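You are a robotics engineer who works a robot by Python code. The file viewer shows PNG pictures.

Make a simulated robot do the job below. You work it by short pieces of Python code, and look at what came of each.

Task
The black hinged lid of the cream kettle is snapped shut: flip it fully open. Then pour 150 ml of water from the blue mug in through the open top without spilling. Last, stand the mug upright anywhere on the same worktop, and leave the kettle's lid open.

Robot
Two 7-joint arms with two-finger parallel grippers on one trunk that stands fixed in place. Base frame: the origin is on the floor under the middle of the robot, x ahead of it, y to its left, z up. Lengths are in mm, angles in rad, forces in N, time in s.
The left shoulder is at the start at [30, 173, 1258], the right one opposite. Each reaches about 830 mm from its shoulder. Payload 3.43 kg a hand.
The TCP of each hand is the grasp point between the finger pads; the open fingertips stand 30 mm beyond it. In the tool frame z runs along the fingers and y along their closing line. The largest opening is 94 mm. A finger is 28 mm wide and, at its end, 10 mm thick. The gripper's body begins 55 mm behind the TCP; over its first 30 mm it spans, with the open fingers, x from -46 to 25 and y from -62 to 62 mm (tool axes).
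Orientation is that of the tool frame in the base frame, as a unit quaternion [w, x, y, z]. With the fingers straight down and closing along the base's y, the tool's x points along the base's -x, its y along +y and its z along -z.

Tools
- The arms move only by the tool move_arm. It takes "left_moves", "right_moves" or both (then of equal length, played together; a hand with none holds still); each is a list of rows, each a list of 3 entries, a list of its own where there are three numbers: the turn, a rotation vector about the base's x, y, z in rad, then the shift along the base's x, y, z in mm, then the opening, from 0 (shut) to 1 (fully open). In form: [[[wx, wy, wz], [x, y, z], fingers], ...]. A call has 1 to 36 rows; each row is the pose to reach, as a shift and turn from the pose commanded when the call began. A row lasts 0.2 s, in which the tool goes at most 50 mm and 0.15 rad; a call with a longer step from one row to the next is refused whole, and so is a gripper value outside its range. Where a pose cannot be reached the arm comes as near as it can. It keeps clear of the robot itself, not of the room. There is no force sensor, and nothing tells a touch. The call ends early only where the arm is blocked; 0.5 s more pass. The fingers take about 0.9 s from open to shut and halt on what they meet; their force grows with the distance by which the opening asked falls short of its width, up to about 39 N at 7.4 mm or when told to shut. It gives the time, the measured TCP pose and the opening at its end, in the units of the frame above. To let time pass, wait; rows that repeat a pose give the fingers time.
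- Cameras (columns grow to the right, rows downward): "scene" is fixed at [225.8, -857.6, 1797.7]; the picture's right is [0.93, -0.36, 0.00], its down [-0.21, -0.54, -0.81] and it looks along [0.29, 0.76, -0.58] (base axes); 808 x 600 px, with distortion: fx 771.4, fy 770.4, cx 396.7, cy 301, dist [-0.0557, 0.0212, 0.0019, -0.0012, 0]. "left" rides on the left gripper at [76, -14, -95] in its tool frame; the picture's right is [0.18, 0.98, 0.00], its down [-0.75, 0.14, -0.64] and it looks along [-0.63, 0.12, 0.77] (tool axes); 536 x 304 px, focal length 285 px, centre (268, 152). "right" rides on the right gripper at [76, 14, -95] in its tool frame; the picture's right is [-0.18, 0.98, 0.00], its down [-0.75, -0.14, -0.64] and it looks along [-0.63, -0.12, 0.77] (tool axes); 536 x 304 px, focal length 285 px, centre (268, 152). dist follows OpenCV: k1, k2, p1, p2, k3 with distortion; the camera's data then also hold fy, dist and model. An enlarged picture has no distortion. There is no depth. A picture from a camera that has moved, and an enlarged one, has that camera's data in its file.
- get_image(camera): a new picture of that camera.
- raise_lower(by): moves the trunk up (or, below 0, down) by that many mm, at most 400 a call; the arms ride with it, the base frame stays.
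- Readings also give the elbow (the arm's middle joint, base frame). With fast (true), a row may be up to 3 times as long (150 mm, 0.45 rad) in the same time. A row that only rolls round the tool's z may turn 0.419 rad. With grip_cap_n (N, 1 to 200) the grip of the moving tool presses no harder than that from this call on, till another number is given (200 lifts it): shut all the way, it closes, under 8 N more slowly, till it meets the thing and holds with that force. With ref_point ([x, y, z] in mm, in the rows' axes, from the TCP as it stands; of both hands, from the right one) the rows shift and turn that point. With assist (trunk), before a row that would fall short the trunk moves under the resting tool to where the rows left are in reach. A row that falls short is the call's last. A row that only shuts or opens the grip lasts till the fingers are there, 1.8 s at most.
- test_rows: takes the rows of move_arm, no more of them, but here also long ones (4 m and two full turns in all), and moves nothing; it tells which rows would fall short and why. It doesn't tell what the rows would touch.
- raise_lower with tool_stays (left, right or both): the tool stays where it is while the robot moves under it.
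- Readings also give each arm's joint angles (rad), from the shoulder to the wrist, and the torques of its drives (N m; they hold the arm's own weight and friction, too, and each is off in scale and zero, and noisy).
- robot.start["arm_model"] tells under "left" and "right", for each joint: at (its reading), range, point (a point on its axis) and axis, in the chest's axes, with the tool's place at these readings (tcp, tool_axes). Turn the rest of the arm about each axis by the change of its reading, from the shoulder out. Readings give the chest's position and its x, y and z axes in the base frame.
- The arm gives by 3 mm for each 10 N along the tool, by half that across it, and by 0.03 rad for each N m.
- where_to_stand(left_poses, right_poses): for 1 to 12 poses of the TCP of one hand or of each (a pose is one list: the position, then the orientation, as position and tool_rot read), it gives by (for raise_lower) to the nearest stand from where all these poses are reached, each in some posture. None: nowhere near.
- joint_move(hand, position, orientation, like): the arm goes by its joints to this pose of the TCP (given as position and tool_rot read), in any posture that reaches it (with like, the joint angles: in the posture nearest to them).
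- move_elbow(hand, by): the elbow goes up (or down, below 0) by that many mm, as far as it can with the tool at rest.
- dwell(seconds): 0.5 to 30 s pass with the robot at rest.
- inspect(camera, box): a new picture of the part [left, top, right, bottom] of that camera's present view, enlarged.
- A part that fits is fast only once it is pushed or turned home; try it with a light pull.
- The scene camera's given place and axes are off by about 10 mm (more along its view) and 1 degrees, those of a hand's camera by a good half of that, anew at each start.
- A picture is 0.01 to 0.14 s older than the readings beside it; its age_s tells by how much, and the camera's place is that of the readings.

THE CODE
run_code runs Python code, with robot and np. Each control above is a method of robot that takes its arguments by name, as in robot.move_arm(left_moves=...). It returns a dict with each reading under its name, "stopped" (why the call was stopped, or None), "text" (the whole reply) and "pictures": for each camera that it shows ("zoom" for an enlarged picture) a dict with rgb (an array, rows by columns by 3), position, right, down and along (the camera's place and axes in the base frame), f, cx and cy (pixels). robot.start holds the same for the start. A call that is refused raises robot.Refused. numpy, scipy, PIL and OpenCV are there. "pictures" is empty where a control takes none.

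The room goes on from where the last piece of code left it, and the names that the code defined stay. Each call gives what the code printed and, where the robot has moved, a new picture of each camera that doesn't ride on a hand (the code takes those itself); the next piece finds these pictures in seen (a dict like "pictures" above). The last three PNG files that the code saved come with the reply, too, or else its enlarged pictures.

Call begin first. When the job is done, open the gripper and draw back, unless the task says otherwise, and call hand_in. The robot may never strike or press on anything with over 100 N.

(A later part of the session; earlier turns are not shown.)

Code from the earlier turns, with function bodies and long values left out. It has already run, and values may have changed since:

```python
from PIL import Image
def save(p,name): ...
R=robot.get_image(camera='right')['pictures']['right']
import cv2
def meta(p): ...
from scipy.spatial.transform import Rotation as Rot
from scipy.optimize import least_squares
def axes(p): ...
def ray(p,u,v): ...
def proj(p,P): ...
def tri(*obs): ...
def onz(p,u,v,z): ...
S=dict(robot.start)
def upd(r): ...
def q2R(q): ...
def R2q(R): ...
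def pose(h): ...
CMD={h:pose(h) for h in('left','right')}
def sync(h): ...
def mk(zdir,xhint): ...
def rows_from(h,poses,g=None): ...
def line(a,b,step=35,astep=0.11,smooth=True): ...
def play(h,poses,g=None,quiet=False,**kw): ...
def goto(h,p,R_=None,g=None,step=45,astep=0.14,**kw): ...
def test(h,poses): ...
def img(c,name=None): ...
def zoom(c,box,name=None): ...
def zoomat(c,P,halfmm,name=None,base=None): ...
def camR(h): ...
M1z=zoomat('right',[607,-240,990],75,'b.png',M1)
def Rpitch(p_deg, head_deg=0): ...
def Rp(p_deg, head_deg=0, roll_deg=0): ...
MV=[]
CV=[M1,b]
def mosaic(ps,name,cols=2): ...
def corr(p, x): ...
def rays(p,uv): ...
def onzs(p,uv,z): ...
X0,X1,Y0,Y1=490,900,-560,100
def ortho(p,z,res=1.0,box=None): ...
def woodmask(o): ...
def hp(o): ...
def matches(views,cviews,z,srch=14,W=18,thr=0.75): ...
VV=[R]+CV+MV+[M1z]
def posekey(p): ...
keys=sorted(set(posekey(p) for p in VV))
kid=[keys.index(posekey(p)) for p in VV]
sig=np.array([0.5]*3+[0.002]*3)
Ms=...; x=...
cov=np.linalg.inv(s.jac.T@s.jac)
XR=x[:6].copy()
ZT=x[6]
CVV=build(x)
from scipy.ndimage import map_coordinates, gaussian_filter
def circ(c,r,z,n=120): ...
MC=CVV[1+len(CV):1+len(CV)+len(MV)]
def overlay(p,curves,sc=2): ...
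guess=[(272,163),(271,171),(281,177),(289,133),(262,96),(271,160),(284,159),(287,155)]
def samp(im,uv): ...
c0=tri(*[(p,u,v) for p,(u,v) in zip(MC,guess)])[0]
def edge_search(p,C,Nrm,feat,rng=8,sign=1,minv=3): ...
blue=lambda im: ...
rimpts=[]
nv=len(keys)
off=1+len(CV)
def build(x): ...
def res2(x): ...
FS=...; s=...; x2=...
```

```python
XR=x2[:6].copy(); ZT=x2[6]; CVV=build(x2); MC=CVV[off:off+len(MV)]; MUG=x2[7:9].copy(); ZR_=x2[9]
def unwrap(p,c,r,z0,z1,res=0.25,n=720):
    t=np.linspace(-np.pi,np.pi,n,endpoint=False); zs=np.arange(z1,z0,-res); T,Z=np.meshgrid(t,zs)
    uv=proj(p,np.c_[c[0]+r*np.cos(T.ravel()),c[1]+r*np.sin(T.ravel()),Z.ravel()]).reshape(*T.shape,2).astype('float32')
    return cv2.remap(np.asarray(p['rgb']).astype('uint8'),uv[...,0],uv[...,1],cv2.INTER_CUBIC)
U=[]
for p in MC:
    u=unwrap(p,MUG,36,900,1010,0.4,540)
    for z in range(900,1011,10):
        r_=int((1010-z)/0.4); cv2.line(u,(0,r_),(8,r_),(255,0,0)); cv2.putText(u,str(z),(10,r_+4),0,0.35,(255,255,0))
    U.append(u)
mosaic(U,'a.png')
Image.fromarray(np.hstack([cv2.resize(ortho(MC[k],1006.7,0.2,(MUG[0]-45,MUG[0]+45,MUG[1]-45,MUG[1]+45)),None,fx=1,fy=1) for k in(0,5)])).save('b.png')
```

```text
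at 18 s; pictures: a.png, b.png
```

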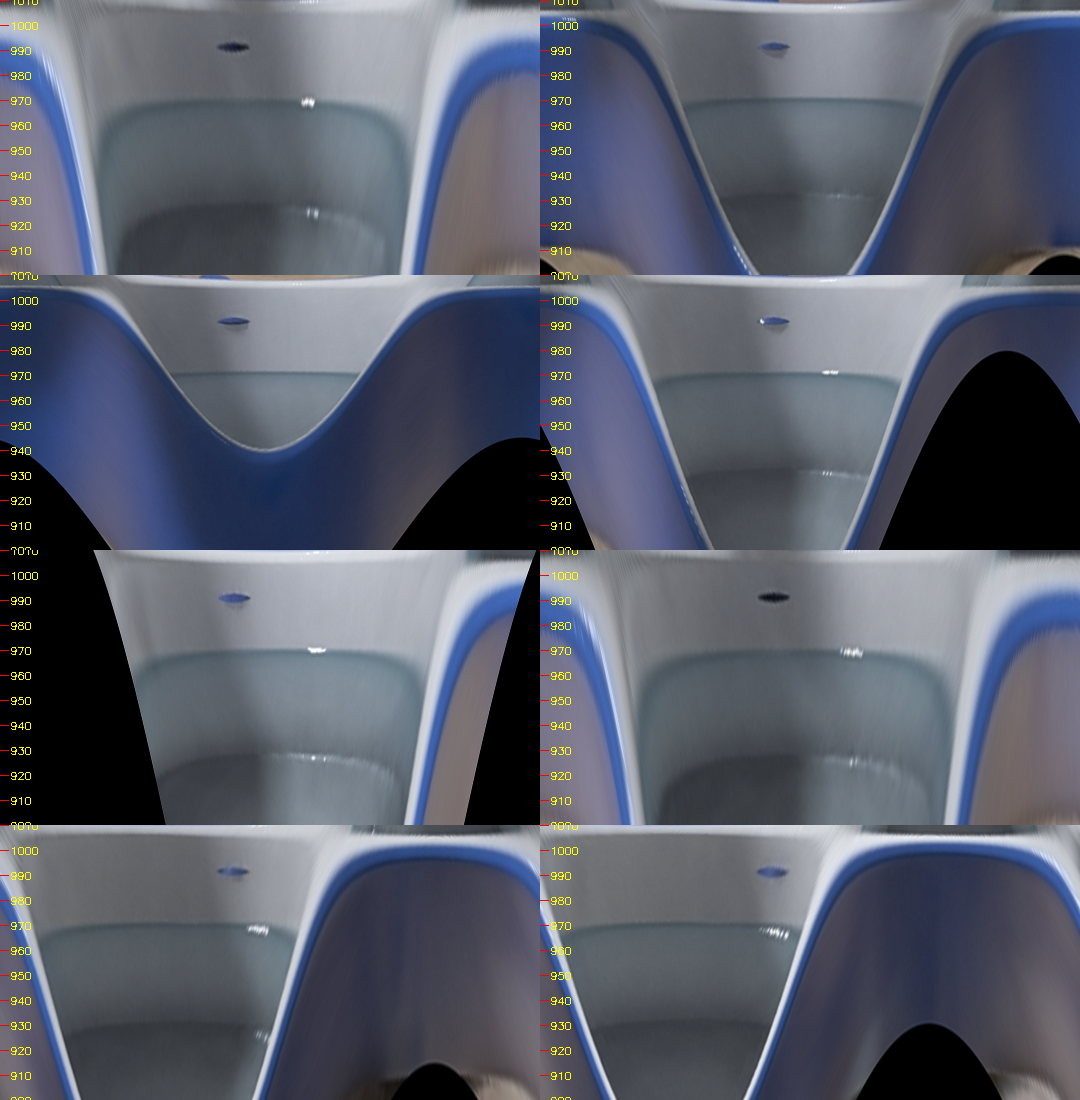

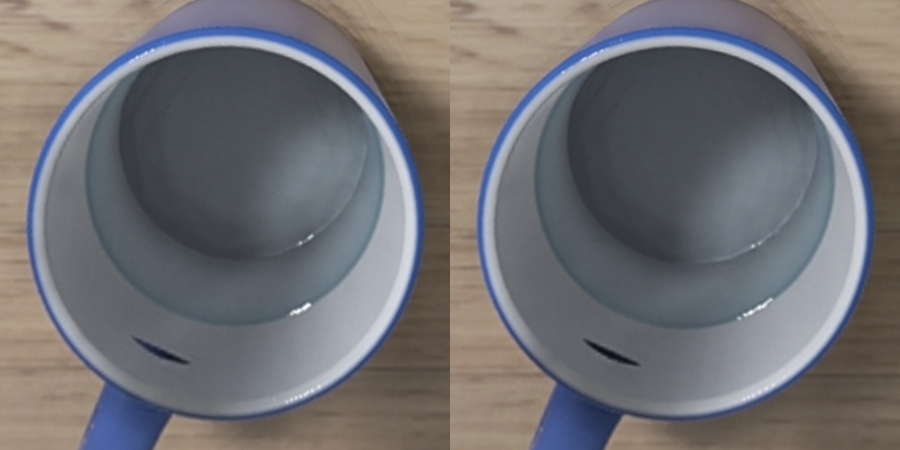

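```python
def visible_in(p,P,c,zr,rin=35.3):
    o=np.array(p['position']); t=(zr-P[:,2])/(o[2]-P[:,2]); Q=P+(o-P)*t[:,None]
    return np.linalg.norm(Q[:,:2]-c,axis=1)<rin
red=lambda im: np.log(im[...,0]+3)*100
def fit_water(views,cs,z0,r0=35,rng=6,zr=None,fixr=None):
    zr=zr or ZR_; pts=[]
    for p,c in zip(views,cs):
        C=circ(c,r0,z0,120); C=C[visible_in(p,C,c,zr,34)]; Nn=(C-[c[0],c[1],z0])/r0
        e,i=edge_search(p,C,Nn,red,rng,1,1.5); pts.append(e)
    def rs(y):
        return np.concatenate([np.linalg.norm(onzs(p,e,y[0])[:,:2]-c,axis=1)-(fixr or y[1]) for p,e,c in zip(views,pts,cs) if len(e)])
    s=least_squares(rs,[z0,r0],loss='cauchy',f_scale=0.3); return s,pts
s,wp=fit_water(MC,[MUG]*8,972.5); print('water',s.x,np.median(np.abs(s.fun)),[len(e) for e in wp]); ZW0,RW=s.x
# bottom with refraction
def refr(p,uv,zw,zb,n=1.333):
    d=rays(p,uv); d/=np.linalg.norm(d,axis=1)[:,None]; P=onzs(p,uv,zw); h=d[:,:2]/n; dz=np.sqrt(1-(h**2).sum(1))
    return P[:,:2]+h/dz[:,None]*(zw-zb)
bp=[]
for p in MC:
    C=circ(MUG,33,936,120); C=C[visible_in(p,C,MUG,ZR_,32)]
    if len(C)<3: bp.append([]); continue
    Nn=(C-[*MUG,936])/33; e,i=edge_search(p,C,Nn,red,5,1,1.5); bp.append(e)
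for n in(1.0,1.333):
    s=least_squares(lambda y:np.concatenate([np.linalg.norm(refr(p,e,ZW0,y[0],n)-MUG,axis=1)-y[1] for p,e in zip(MC,bp) if len(e)]),[920,34],loss='cauchy',f_scale=0.3); print(n,s.x,s.cost,len(s.fun))
# outer silhouette radius by height
for k in(1,2,3,6,7):
    p=MC[k]; o=np.array(p['position']); d=MUG-o[:2]; D=np.linalg.norm(d); d/=D; nn=np.array([-d[1],d[0]]); row=[]
    for z in(925,940,955,970,985,1000):
        w=[]
        for sg in(1,-1):
            a=np.arcsin(39.5/D); nv_=sg*nn*np.cos(a)-d*np.sin(a); C=np.array([[*(MUG+39.5*nv_),z]])
            e,i=edge_search(p,C,np.array([[*nv_,0]]),blue,9,-1,2)
            if len(e):
                dd=rays(p,e)[0][:2]; dd/=np.linalg.norm(dd); v=MUG-o[:2]; w.append(abs(dd[0]*v[1]-dd[1]*v[0]))
        row.append(round(np.mean(w),2) if len(w)==2 else None)
    print(k,row)
ims=[]
for p,e,b_ in zip(MC,wp,bp):
    im=np.asarray(p['rgb']).astype('uint8').copy()
    for u,v in e: im[int(round(v)),int(round(u))]=(255,0,0)
    for u,v in b_: im[int(round(v)),int(round(u))]=(255,255,0)
    ims.append(im)
mosaic(ims,'a.png')
```

```text
water [972.379  35.075] 0.09795646936870028 [70, 53, 40, 54, 65, 70, 57, 53]
1.0 [936.877  33.222] 16.33935741238112 312
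1.333 [918.991  34.126] 15.6944174064719 312
1 [np.float64(38.11), np.float64(38.47), np.float64(38.68), np.float64(38.94), np.float64(36.87), np.float64(39.6)]
2 [np.float64(38.08), np.float64(38.38), np.float64(38.62), np.float64(38.94), np.float64(39.26), np.float64(39.46)]
3 [None, None, None, np.float64(38.95), np.float64(37.56), np.float64(39.62)]
6 [np.float64(37.82), np.float64(38.17), np.float64(38.5), None, np.float64(38.11), np.float64(39.4)]
7 [None, np.float64(38.06), np.float64(38.49), np.float64(38.9), np.float64(37.54), np.float64(39.3)]
at 18 s; pictures: a.png
```

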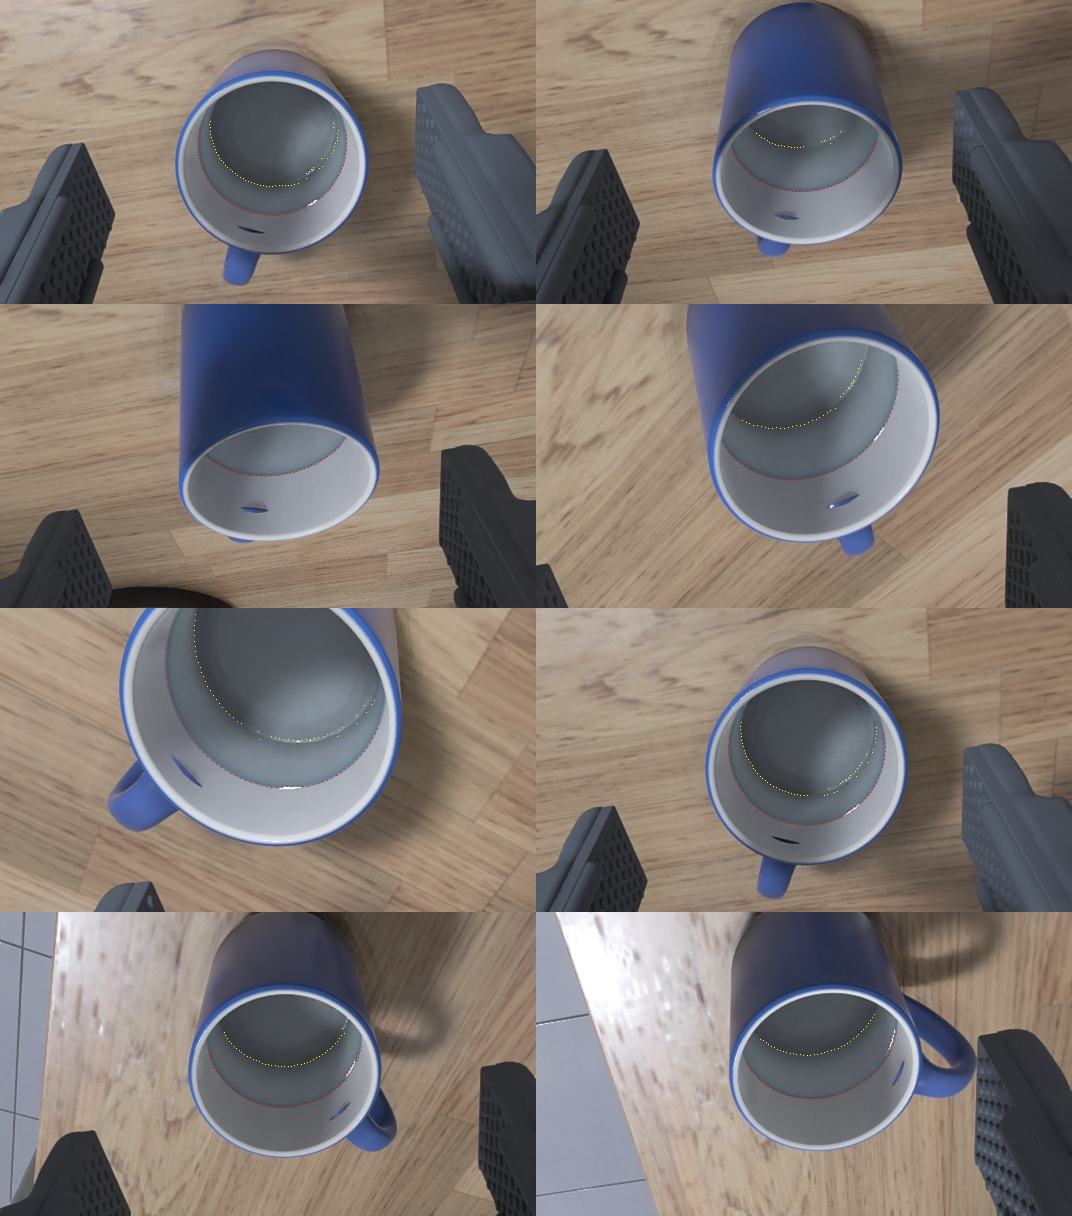

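```python
goto('left',[450,400,1380],Rp(75,-45))
goto('right',[560,-120,1290],Rp(85,-45))
def cam(p,h='right'): return corr(p,XR) if h=='right' else corr(p,XL)
XL=np.zeros(6)
kc=np.array([587,120,1115.])
KV=[]
for p,R_ in [([560,100,1240],Rp(85,10)),([490,110,1210],Rp(50,0))]:
    if not goto('right',p,R_): break
    b=img('right'); KV.append(cam(zoomat('right',kc,70,None,b))); save(b,'c.png')
for i,k in enumerate(KV): save(k,'ab'[i]+'.png')
```

```text
left at [ 449.4  399.2 1379.5] err [-0.6 -0.8 -0.5] rot err [-0.007 -0.     0.   ] w 93.9 q [0.211, 0.278, -0.195, 1.11, -0.017, 1.529, -1.215] elbow [145.9, 305.6, 1531.2] t 20.6
right at [ 559.3 -119.1 1289.6] err [-0.7  0.9 -0.4] rot err [0.001 0.    0.002] w 94.2 q [-0.667, 0.836, -0.848, 1.056, 0.18, 1.4, 0.782] elbow [247.9, -112.6, 1494.3] t 22.7
right at [ 559.9  100.  1238.1] err [-0.1  0.  -1.9] rot err [-0.005 -0.004 -0.002] w 94.2 q [-0.717, 1.148, -0.517, 0.684, 0.124, 1.445, 0.26] elbow [273.6, -32.7, 1421.8] t 25.4
right at [ 489.2  109.9 1209.4] err [-0.8 -0.1 -0.6] rot err [-0.     0.002 -0.   ] w 94.2 q [-1.389, 0.962, -0.93, 1.775, 0.007, 0.354, 0.716] elbow [109.3, 22.9, 1506.6] t 27.2
at 27 s; pictures: scene, c.png, a.png, b.png
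```

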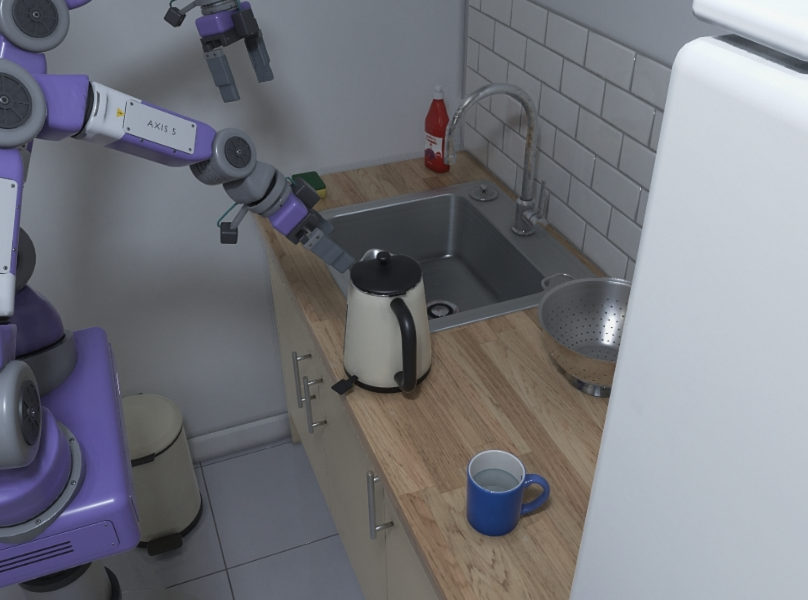

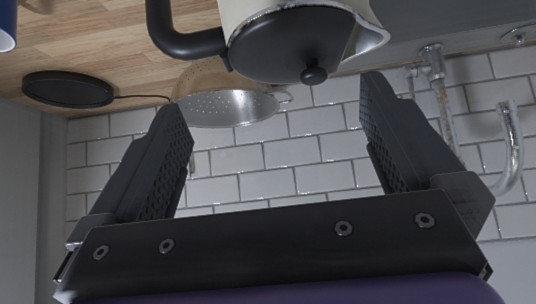

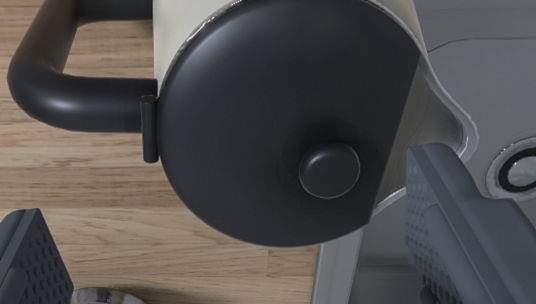

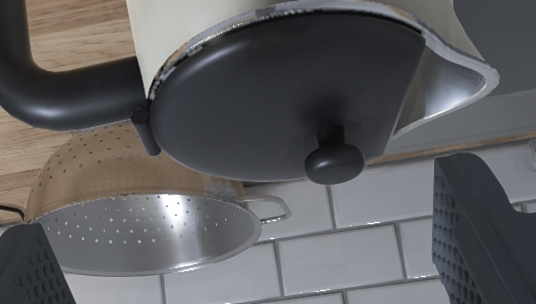

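```python
goto('right',[450,100,1190],Rp(45,0))
b=img('right','c.png'); KV.append(cam(zoomat('right',kc+[0,0,10],55,'a.png',b)))
goto('right',[480,20,1180],Rp(60,40))
b=img('right','c.png'); KV.append(cam(zoomat('right',kc+[0,0,10],55,'b.png',b)))
```

```text
right at [ 449.2  100.7 1188.5] err [-0.8  0.7 -1.5] rot err [ 0.001 -0.003  0.003] w 94.2 q [-1.569, 1.018, -1.021, 2.004, 0.026, 0.152, 0.808] elbow [62.5, 41.2, 1497.7] t 28.1
right at [ 480.2   20.1 1179.3] err [ 0.2  0.1 -0.7] rot err [-0.002 -0.005  0.001] w 94.2 q [-0.478, 0.518, -0.105, 1.965, -0.319, 0.307, -0.086] elbow [200.0, -183.2, 1535.5] t 29.9
at 30 s; pictures: scene, a.png, c.png, b.png
```

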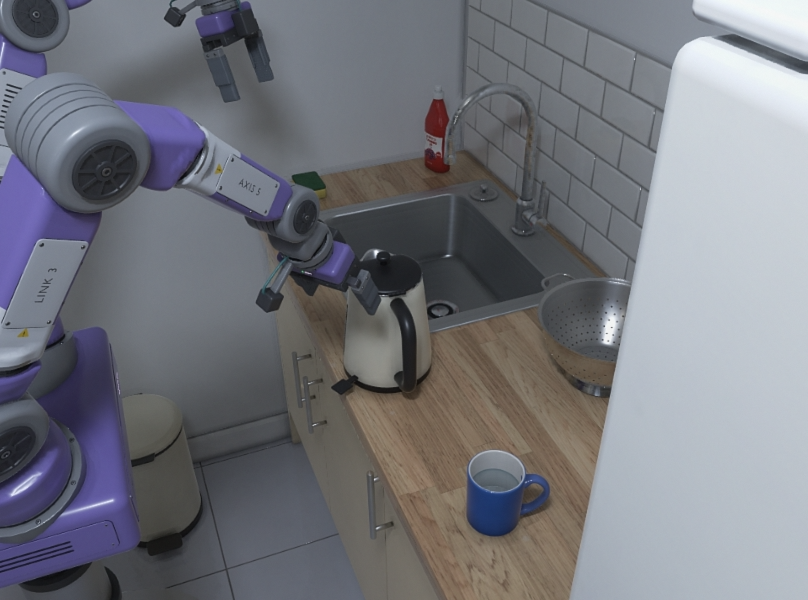

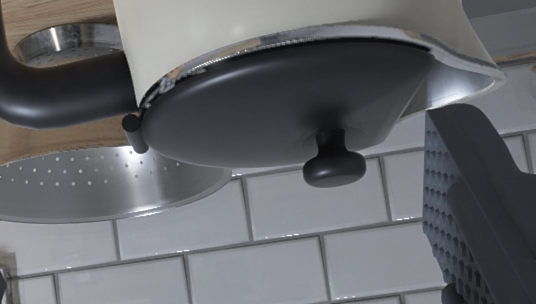

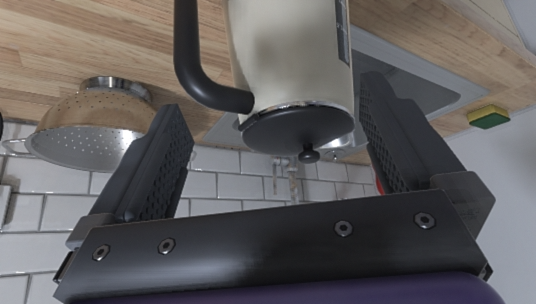

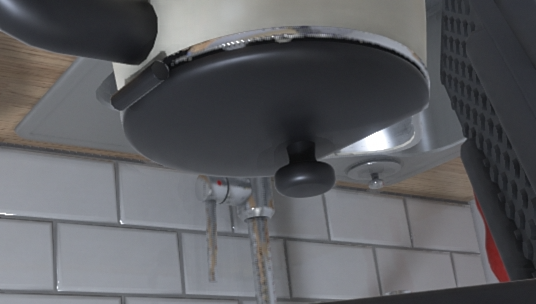

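```python
kn=tri((KV[0],329.5,170),(KV[1],334.5,164),(KV[2],334,169),(KV[3],305,179)); print('knob',kn)
st=tri((KV[1],330,135),(KV[2],330,137),(KV[3],301,148)); print('stem foot',st)
h1=tri((KV[0],148,99),(KV[1],140,116),(KV[2],130,123),(KV[3],160,70)); print('h1',h1)
h2=tri((KV[0],151,158),(KV[1],153,150),(KV[2],141,147),(KV[3],118,102)); print('h2',h2)
sp=tri((KV[0],477,138),(KV[1],498,80),(KV[2],505,77)); print('spout',sp)
print('lid corners',tri((KV[0],419,55),(KV[1],424,40),(KV[2],434,55)),tri((KV[0],369,223),(KV[1],385,152),(KV[2],384,143)))
KN=kn[0]; H1=h1[0];H2=h2[0]; HC=(H1+H2)/2
print('knob dia',60*((KN-KV[0]['position'])@KV[0]['along'])/KV[0]['f'], 'thick',30*((KN-KV[2]['position'])@KV[2]['along'])/KV[2]['f'])
d=(sp[0]-HC)[:2]; print('heading',np.degrees(np.arctan2(d[0],d[1])), np.degrees(np.arctan2(*(KN-HC)[:2])), H2-H1)
KC=HC[:2]+d/np.linalg.norm(d)*57
mosaic([overlay(p,[(circ(KC,56,1110),(255,0,0)),(circ(KN,11.5,KN[2],30),(0,255,0)),(np.array([H1,H2]),(255,255,0))],1) for p in KV],'a.png')
```

```text
knob (array([ 595.851,  143.267, 1134.47 ]), [0.1, 0.2, 0.5, 0.4])
stem foot (array([ 596.047,  143.391, 1121.648]), [0.4, 0.7, 0.6])
h1 (array([ 577.164,   70.179, 1109.646]), [0.1, 0.1, 0.6, 0.5])
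h2 (array([ 604.616,   68.213, 1110.103]), [0.6, 0.6, 1.1, 1.0])
spout (array([ 595.623,  210.435, 1110.775]), [0.3, 0.4, 0.3])
lid corners (array([ 559.604,  176.759, 1111.295]), [0.3, 0.4, 0.7]) (array([ 636.446,  170.047, 1115.908]), [0.3, 0.9, 0.9])
knob dia 24.157039321595526 thick 11.489170546784269
heading 1.918995305882068 3.8317556155373573 [27.452 -1.966  0.456]
at 30 s; pictures: a.png
```

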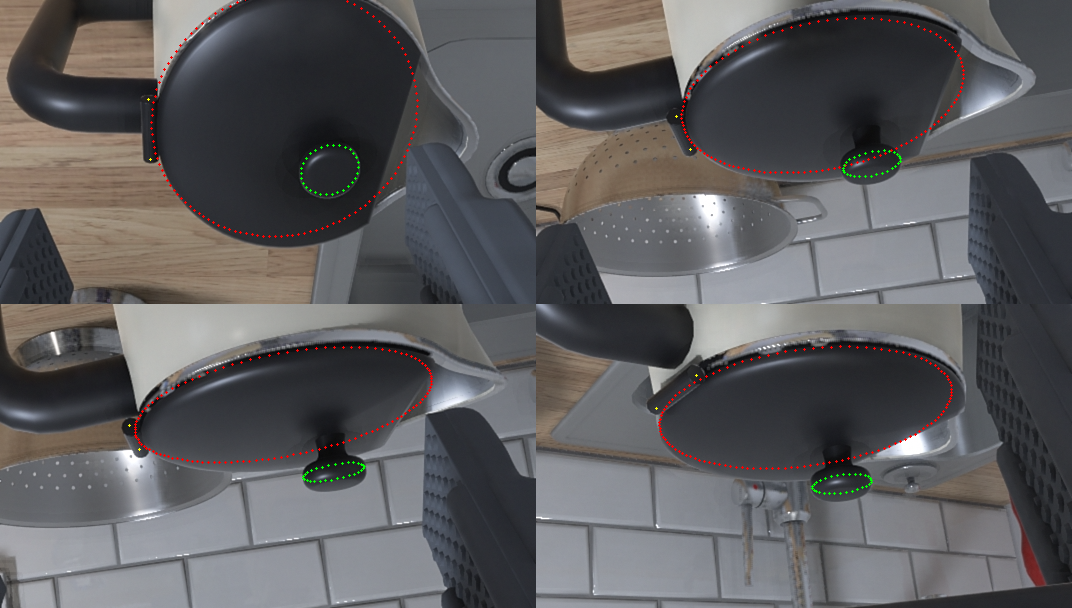

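```python
hd=np.radians(3.8); AX=np.array([np.cos(hd),-np.sin(hd),0]); FW=np.array([np.sin(hd),np.cos(hd),0])
HC=np.array([591.0,69.2,1109.8])
Rg=Rp(75,-3.8); zg=Rg.apply([0,0,1]); Pg=KN-22*zg
def lidpose(phi,back=0):
    Q=Rot.from_rotvec(AX*np.radians(phi)); return HC+Q.apply(Pg-back*zg-HC),Q*Rg
test('right',[(np.array([500,60,1230.]),Rp(70,10)),lidpose(0,50),lidpose(0)]+[lidpose(a) for a in range(10,131,10)]+[lidpose(130,60)])
goto('right',[500,60,1230],Rp(70,10))
goto('right',*lidpose(0,45))
o1=img('right')
play('right',[CMD['right']],g=0.5)
o2=img('right')
def fingerpts(p,Rr,w):
    return np.array([p+Rr.apply([sx*14,sy*w/2,30]) for sx in(1,-1) for sy in(1,-1)])
pp,RR=pose('right')
mosaic([overlay(cam(o1),[(fingerpts(pp,RR,94),(255,0,0)),(circ(KN,12,KN[2],30),(0,255,0))]),overlay(cam(o2),[(fingerpts(pp,RR,S['right_grip_width']),(255,0,0)),(circ(KN,12,KN[2],30),(0,255,0))])],'a.png',1)
```

```text
every row is in reach
right at [ 498.7   59.1 1230.1] err [-1.3 -0.9  0.1] rot err [-0.001 -0.004 -0.004] w 94.2 q [-0.85, 0.681, -0.386, 1.592, -0.262, 0.77, 0.504] elbow [189.9, -100.2, 1530.1] t 31.6
right at [ 578.1  143.4 1198.1] err [-0.449 -1.017 -1.087] rot err [-0.001  0.003  0.002] w 94.2 q [-0.728, 1.222, -0.353, 0.698, -0.122, 1.232, 0.663] elbow [271.5, -11.7, 1400.4] t 32.9
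right at [ 578.3  144.  1198.1] err [-0.249 -0.417 -1.087] rot err [-0.002  0.001  0.002] w 46.9 q [-0.728, 1.22, -0.353, 0.698, -0.122, 1.232, 0.663] elbow [271.5, -11.7, 1400.4] t 33.9
at 34 s; pictures: scene, a.png
```

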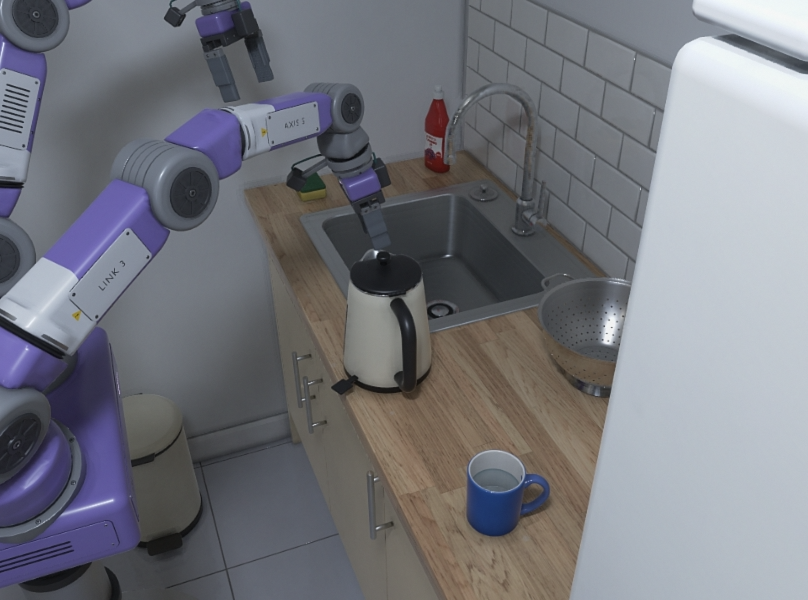

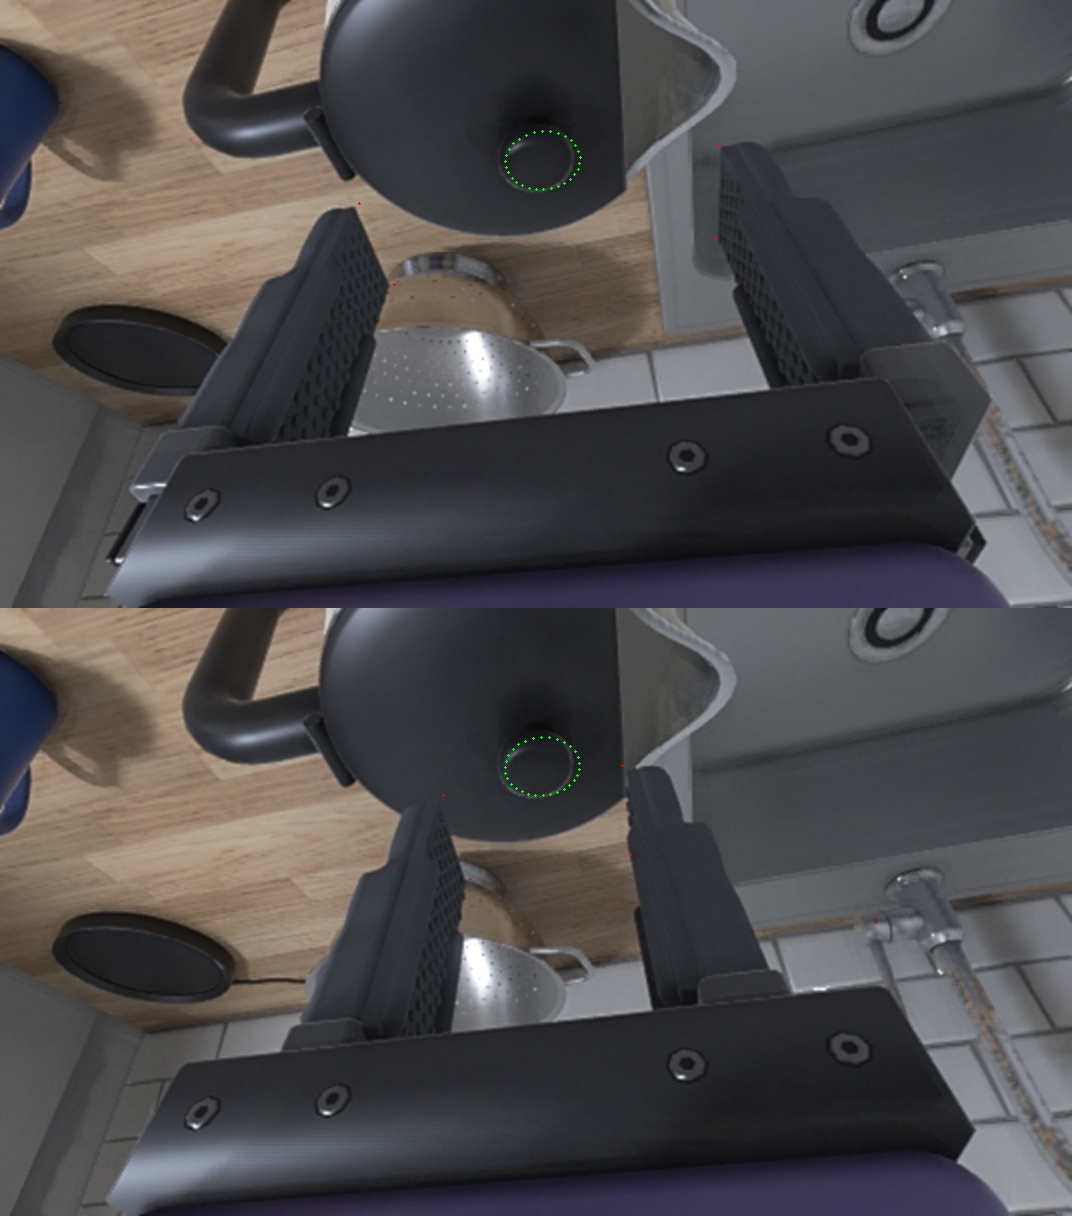

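```python
goto('left',[510,370,1190],Rp(65,-68))
Pg=Pg+np.array([0,-0.6,0.8]); HC=HC+np.array([0,-0.6,0])
goto('right',*lidpose(0,15),step=20)
goto('right',*lidpose(0,0),step=8)
K0=img('left','a.png'); K0z=zoomat('left',KN,60,'b.png',K0); img('right','c.png'); KS0=zoom('scene',[310,220,470,410])
```

```text
left at [ 510.4  369.7 1187.6] err [ 0.4 -0.3 -2.4] rot err [-0.006  0.002 -0.003] w 93.9 q [0.414, 0.574, -0.072, 1.276, 0.178, 1.189, -1.747] elbow [212.4, 339.8, 1462.0] t 35.8
right at [ 584.6  142.2 1170. ] err [-1.696 -1.102 -1.01 ] rot err [-0.001  0.003  0.002] w 46.9 q [-0.707, 1.26, -0.351, 0.705, -0.122, 1.182, 0.661] elbow [278.8, -10.4, 1386.2] t 36.8
right at [ 589.   142.6 1156.1] err [-1.17  -0.445 -0.421] rot err [-0.002  0.001  0.002] w 46.9 q [-0.695, 1.286, -0.349, 0.698, -0.122, 1.161, 0.661] elbow [283.3, -9.8, 1377.3] t 37.9
at 38 s; pictures: scene, a.png, b.png, c.png
```

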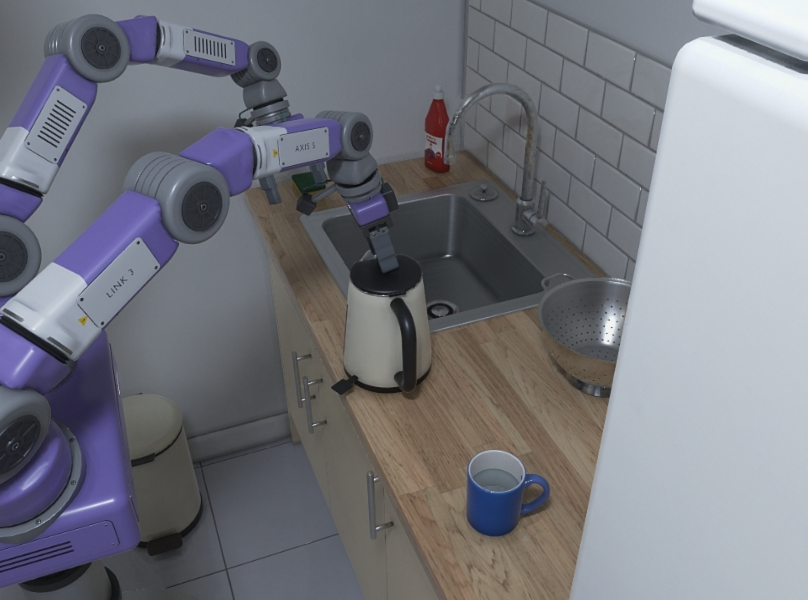

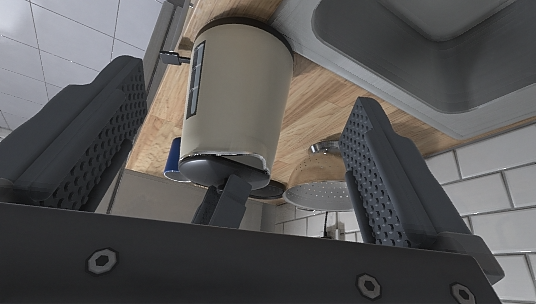

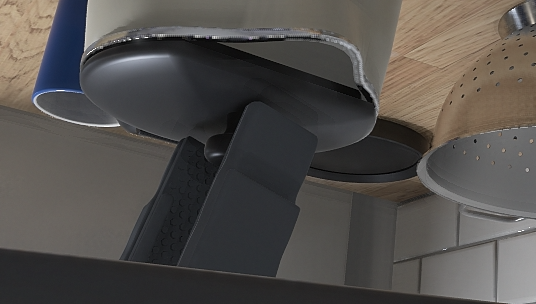

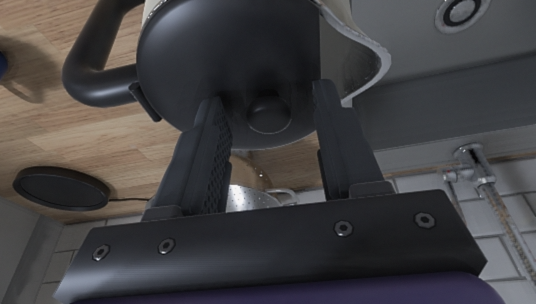

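```python
play('right',[CMD['right']],g=0.3)
play('right',[CMD['right']]*2,g=0.0)
print(S['right_joint torques'])
KBOX=[150,5,330,200]
A0=zoom('left',KBOX); g0=img('right')
play('right',[lidpose(a) for a in (1,2,3,4,5,6)]); print(S['right_joint torques'])
A1=zoom('left',KBOX); g1=img('right'); mosaic([A0,A1,g0,g1],'a.png')
```

```text
right at [ 589.   142.6 1156.1] err [-1.17  -0.445 -0.421] rot err [-0.002  0.001  0.002] w 28.1 q [-0.695, 1.285, -0.349, 0.698, -0.122, 1.161, 0.661] elbow [283.3, -9.8, 1377.3] t 38.6
right at [ 589.   142.4 1156.2] err [-1.17  -0.645 -0.321] rot err [-0.002  0.001  0.002] w 22.7 q [-0.695, 1.286, -0.349, 0.698, -0.122, 1.161, 0.661] elbow [283.3, -9.8, 1377.3] t 39.6
[-4.91, -14.87, -0.47, -5.66, -0.02, -0.36, 0.02]
right at [ 589.6  136.8 1163.7] err [-0.219 -0.966 -0.324] rot err [-0.007  0.     0.   ] w 22.7 q [-0.677, 1.185, -0.314, 0.857, -0.087, 1.028, 0.641] elbow [278.3, -30.8, 1407.0] t 41.3
[-4.83, -14.74, 0.13, -5.6, 0.31, -0.43, 0.02]
at 41 s; pictures: scene, a.png
```

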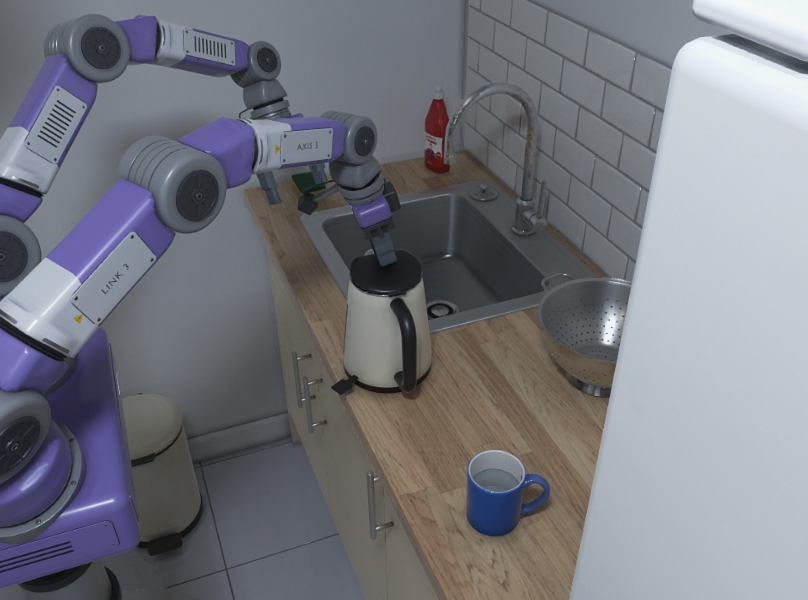

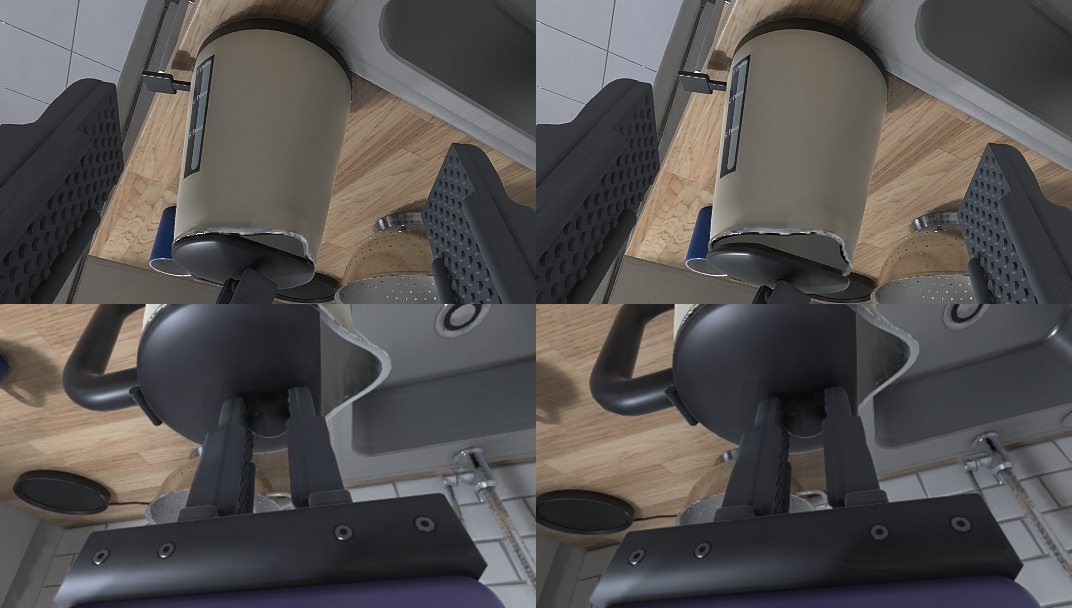

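```python
def shift(a,b,box,s=12):
    l,t,r_,bo=box; ga=cv2.cvtColor(np.asarray(a['rgb']).astype('uint8'),cv2.COLOR_RGB2GRAY); gb=cv2.cvtColor(np.asarray(b['rgb']).astype('uint8'),cv2.COLOR_RGB2GRAY)
    m=cv2.matchTemplate(gb[t-s:bo+s,l-s:r_+s],ga[t:bo,l:r_],cv2.TM_CCOEFF_NORMED); _,mx,_,(u,v)=cv2.minMaxLoc(m)
    if 0<u<2*s and 0<v<2*s:
        du=(m[v,u+1]-m[v,u-1])/(2*(2*mx-m[v,u-1]-m[v,u+1])); dv=(m[v+1,u]-m[v-1,u])/(2*(2*mx-m[v-1,u]-m[v+1,u]))
    else: du=dv=0
    return round(float(u-s+du),1),round(float(v-s+dv),1),round(mx,2)
def kcheck():
    A=zoom('left',KBOX); print('  kettle shift px: gauge',shift(A0,A,(182,110,215,182)),'spout',shift(A0,A,(270,222,312,240)),'base',shift(A0,A,(215,14,330,45)),'tq',S['right_joint torques']); return A
out=[];cur=6
for tgt in (25,50,75):
    n=int(np.ceil((tgt-cur)/3)); play('right',[lidpose(a) for a in np.linspace(cur,tgt,n+1)[1:]]); cur=tgt
    out+= [kcheck(),img('right')]
mosaic(out,'a.png')
```

```text
right at [ 587.7  114.8 1182.3] err [-0.7   -1.604 -1.213] rot err [ 0.001 -0.004  0.004] w 22.7 q [-0.506, 0.948, -0.129, 1.21, 0.066, 0.696, 0.469] elbow [277.7, -102.6, 1453.5] t 43.2
  kettle shift px: gauge (-0.0, -0.1, 0.99) spout (-0.3, -0.7, 0.68) base (-0.1, 0.1, 1.0) tq [-4.92, -13.18, 0.6, -5.5, 0.08, -0.46, 0.09]
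right at [ 585.1   80.8 1195.5] err [-0.941 -0.077 -1.192] rot err [ 0.002 -0.007  0.001] w 22.7 q [-0.017, 0.848, 0.354, 1.473, 0.347, 0.438, 0.035] elbow [293.1, -221.9, 1441.2] t 45.4
  kettle shift px: gauge (0.1, 0.2, 0.96) spout (1.7, -0.0, 0.79) base (0.1, -0.1, 0.93) tq [-4.36, -13.29, 2.49, -4.19, 0.39, -0.4, 0.21]
right at [ 582.8   42.9 1193.3] err [-0.733 -0.221 -0.289] rot err [ 0.004 -0.007 -0.   ] w 22.7 q [0.51, 1.091, 0.881, 1.573, 0.515, 0.396, -0.401] elbow [300.0, -332.1, 1337.9] t 47.5
  kettle shift px: gauge (0.1, 0.4, 0.93) spout (-0.1, -0.3, 0.79) base (0.2, 0.1, 0.99) tq [-4.53, -12.51, 5.23, -1.89, 0.84, 0.54, 0.28]
at 47 s; pictures: scene, a.png
```

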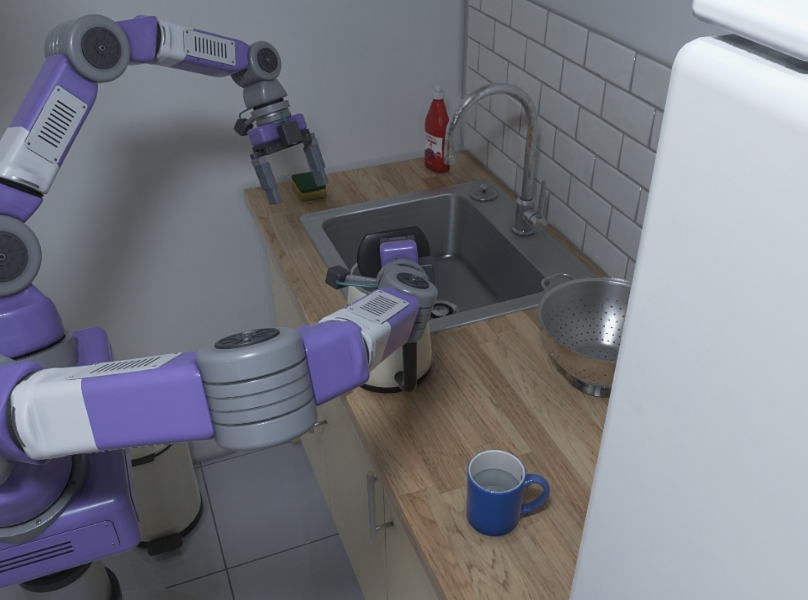

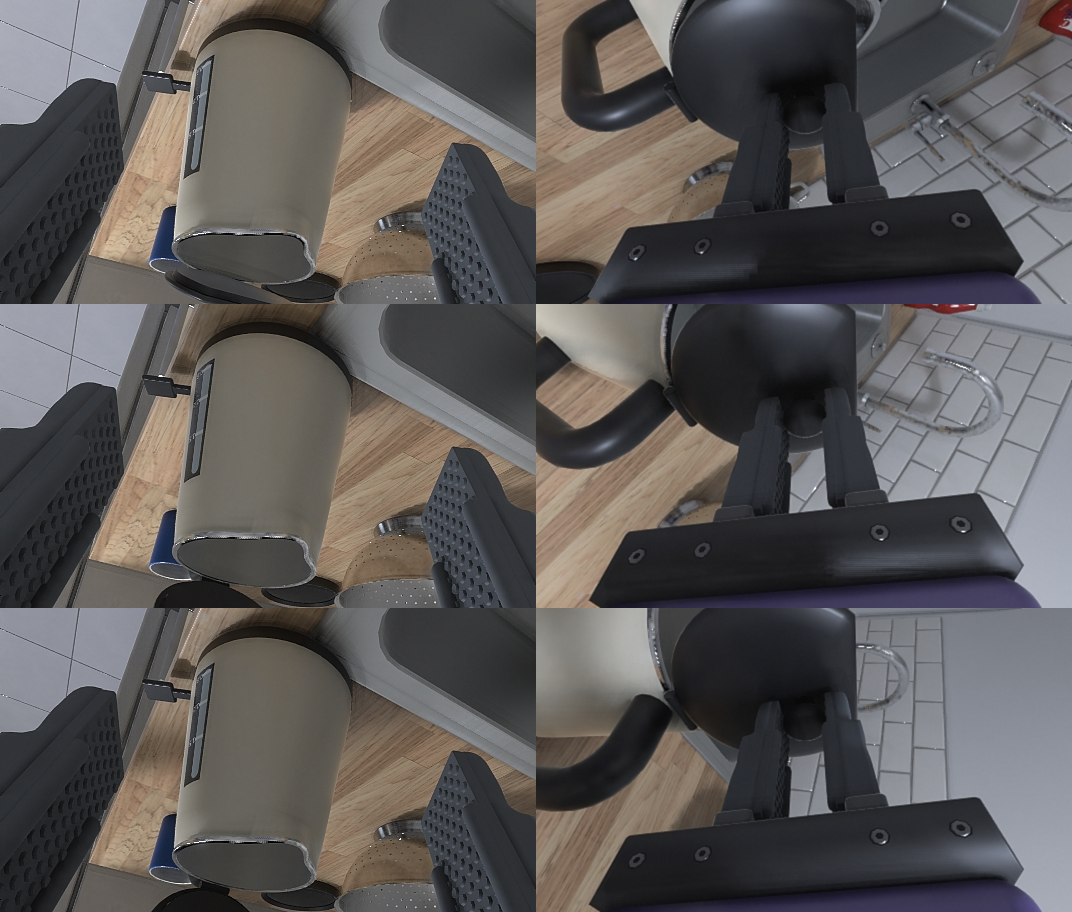

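```python
def kshift():
    A=zoom('left',KBOX); return A,shift(A0,A,(182,110,215,182)),shift(A0,A,(215,14,330,45)),shift(A0,A,(175,225,230,240))
out=[]
for tgt in (82,86,89,92,95,98,101,104):
    n=int(np.ceil((tgt-cur)/1.6)); play('right',[lidpose(a) for a in np.linspace(cur,tgt,n+1)[1:]],quiet=True); cur=tgt
    A,s1,s2,s3=kshift(); print(tgt,s1,s2,s3,S['right_joint torques'],pose('right')[0]-CMD['right'][0],(pose('right')[1]*CMD['right'][1].inv()).as_rotvec(),S['right_grip_width'])
    out=(out+[A,img('right')])[-6:]
    if max(abs(s1[0]),abs(s1[1]),abs(s2[0]),abs(s2[1]))>1.3: break
mosaic(out,'a.png'); print(S['right_elbow'],S['right_joint angles'])
```

```text
82 (0.1, 0.9, 0.94) (0.2, 0.2, 0.99) (1.9, 0.1, 0.81) [-4.78, -12.76, 5.52, -0.73, 0.95, 0.57, 0.34] [ 1.031  0.675 -1.206] [-0.    -0.002  0.002] 22.7
86 (-1.0, 1.4, 0.93) (-1.0, 1.7, 0.98) (-1.8, 2.2, 0.76) [-3.41, -11.32, 4.72, -0.95, 0.56, 0.48, 0.05] [-1.805 -0.144 -0.204] [-0.01  -0.003  0.001] 22.7
[299.1, -356.0, 1281.3] [0.642, 1.246, 1.009, 1.571, 0.536, 0.447, -0.524]
at 50 s; pictures: scene, a.png
```

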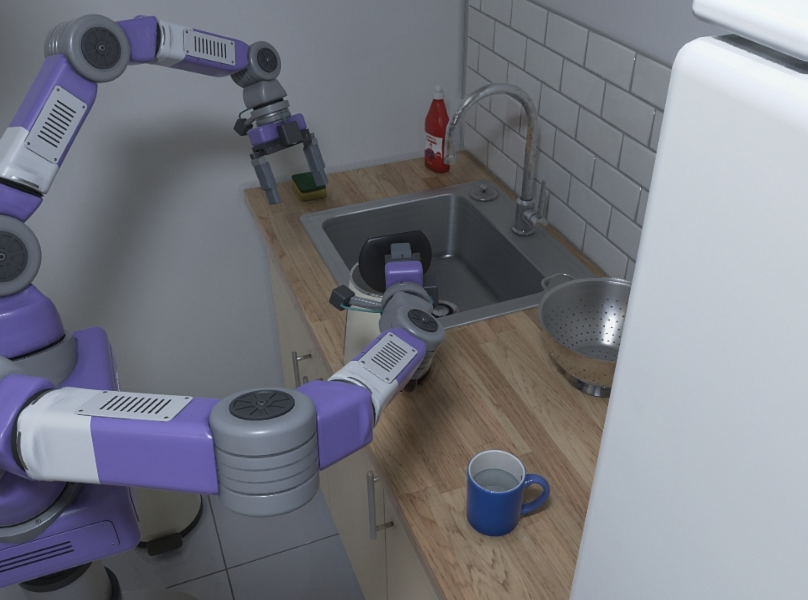

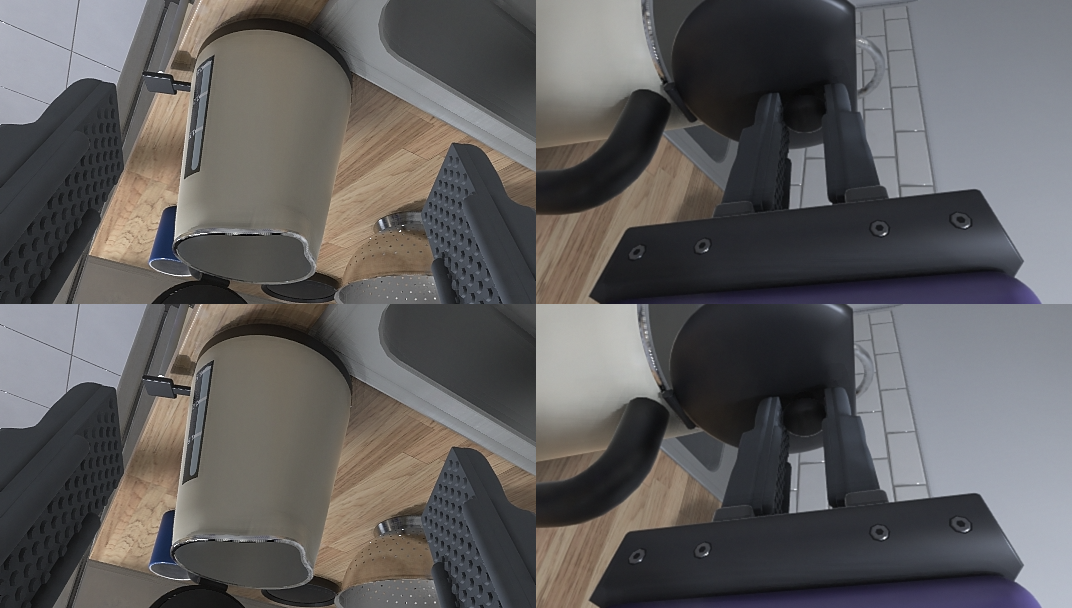

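```python
out=[]
for tgt in (87.5,89):
    play('right',[lidpose(a) for a in np.linspace(cur,tgt,3)[1:]],quiet=True); cur=tgt
    A,s1,s2,s3=kshift(); print(tgt,s1,s2,s3,S['right_joint torques'],pose('right')[0]-CMD['right'][0],(pose('right')[1]*CMD['right'][1].inv()).as_rotvec(),S['right_grip_width'])
    out=(out+[A,img('right')])[-6:]
mosaic(out,'a.png')
```

```text
87.5 (-1.9, 3.9, 0.89) (-1.8, 3.0, 0.99) (-2.7, 4.2, 0.72) [-3.58, -11.28, 4.26, -0.58, 0.36, 0.45, 0.19] [-0.872  0.061  0.807] [-0.006 -0.    -0.001] 22.6
89 (-2.0, 3.6, 0.9) (-2.0, 3.2, 0.98) (-3.9, 4.8, 0.73) [-3.1, -11.16, 4.45, -0.66, 0.53, 0.27, 0.08] [-1.141 -0.363  0.77 ] [-0.001 -0.002  0.003] 22.6
at 51 s; pictures: scene, a.png
```

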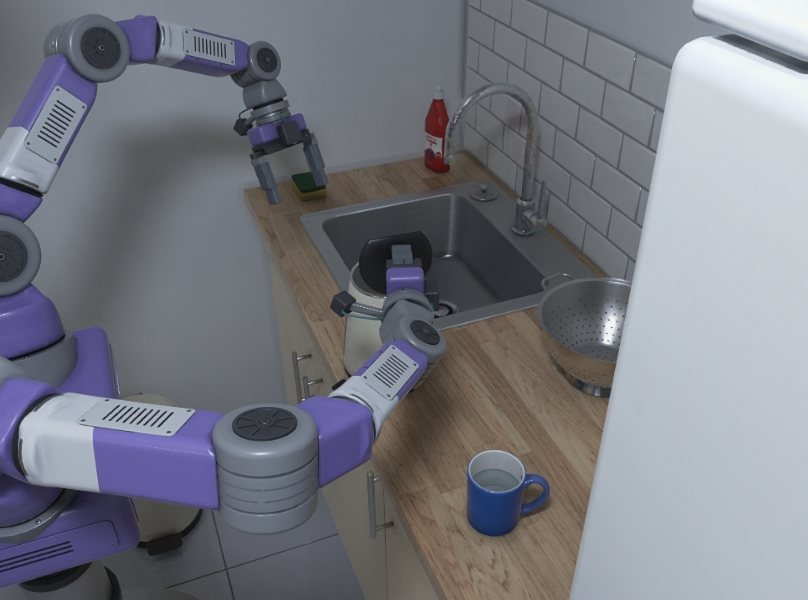

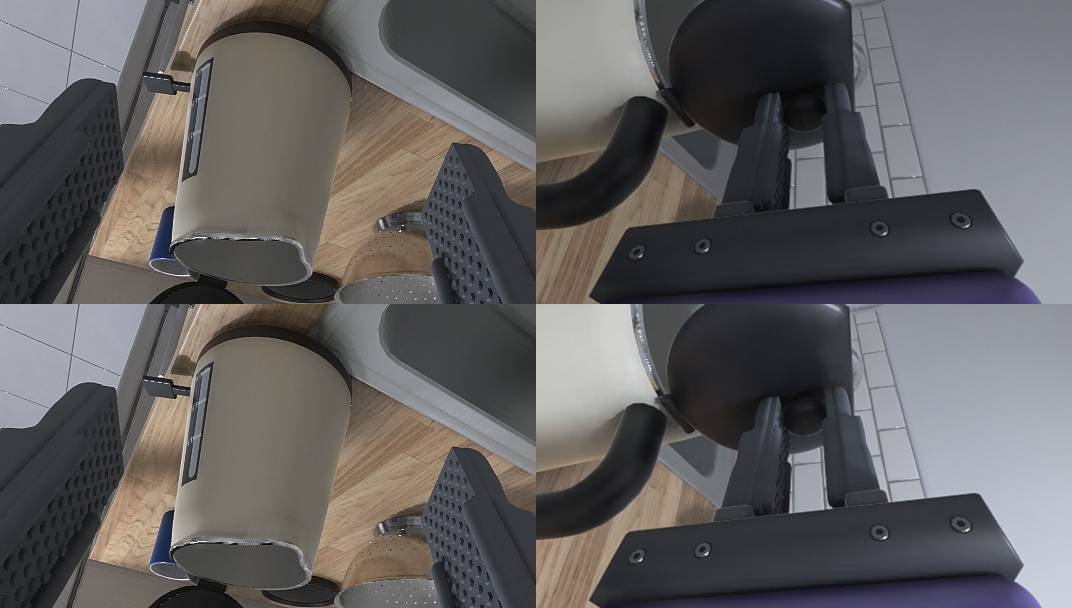

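```python
goto('left',[420,300,1230],Rp(55,-35))
goto('left',[415,150,1195],Rp(50,-12))
b=img('left','a.png'); B1=zoomat('left',[590,80,1150],95,'b.png',b)
```

```text
left at [ 419.4  299.9 1228.4] err [-0.6 -0.1 -1.6] rot err [ 0.001  0.001 -0.   ] w 93.9 q [0.358, 0.045, -0.072, 2.07, 0.389, 0.627, -1.4] elbow [75.0, 299.9, 1551.3] t 52.9
left at [ 415.7  148.8 1193.3] err [ 0.7 -1.2 -1.7] rot err [-0.001  0.003 -0.004] w 93.9 q [-1.213, 0.22, -1.183, 2.47, 0.009, -0.084, -0.239] elbow [88.3, 221.2, 1575.4] t 56.1
at 56 s; pictures: scene, a.png, b.png
```

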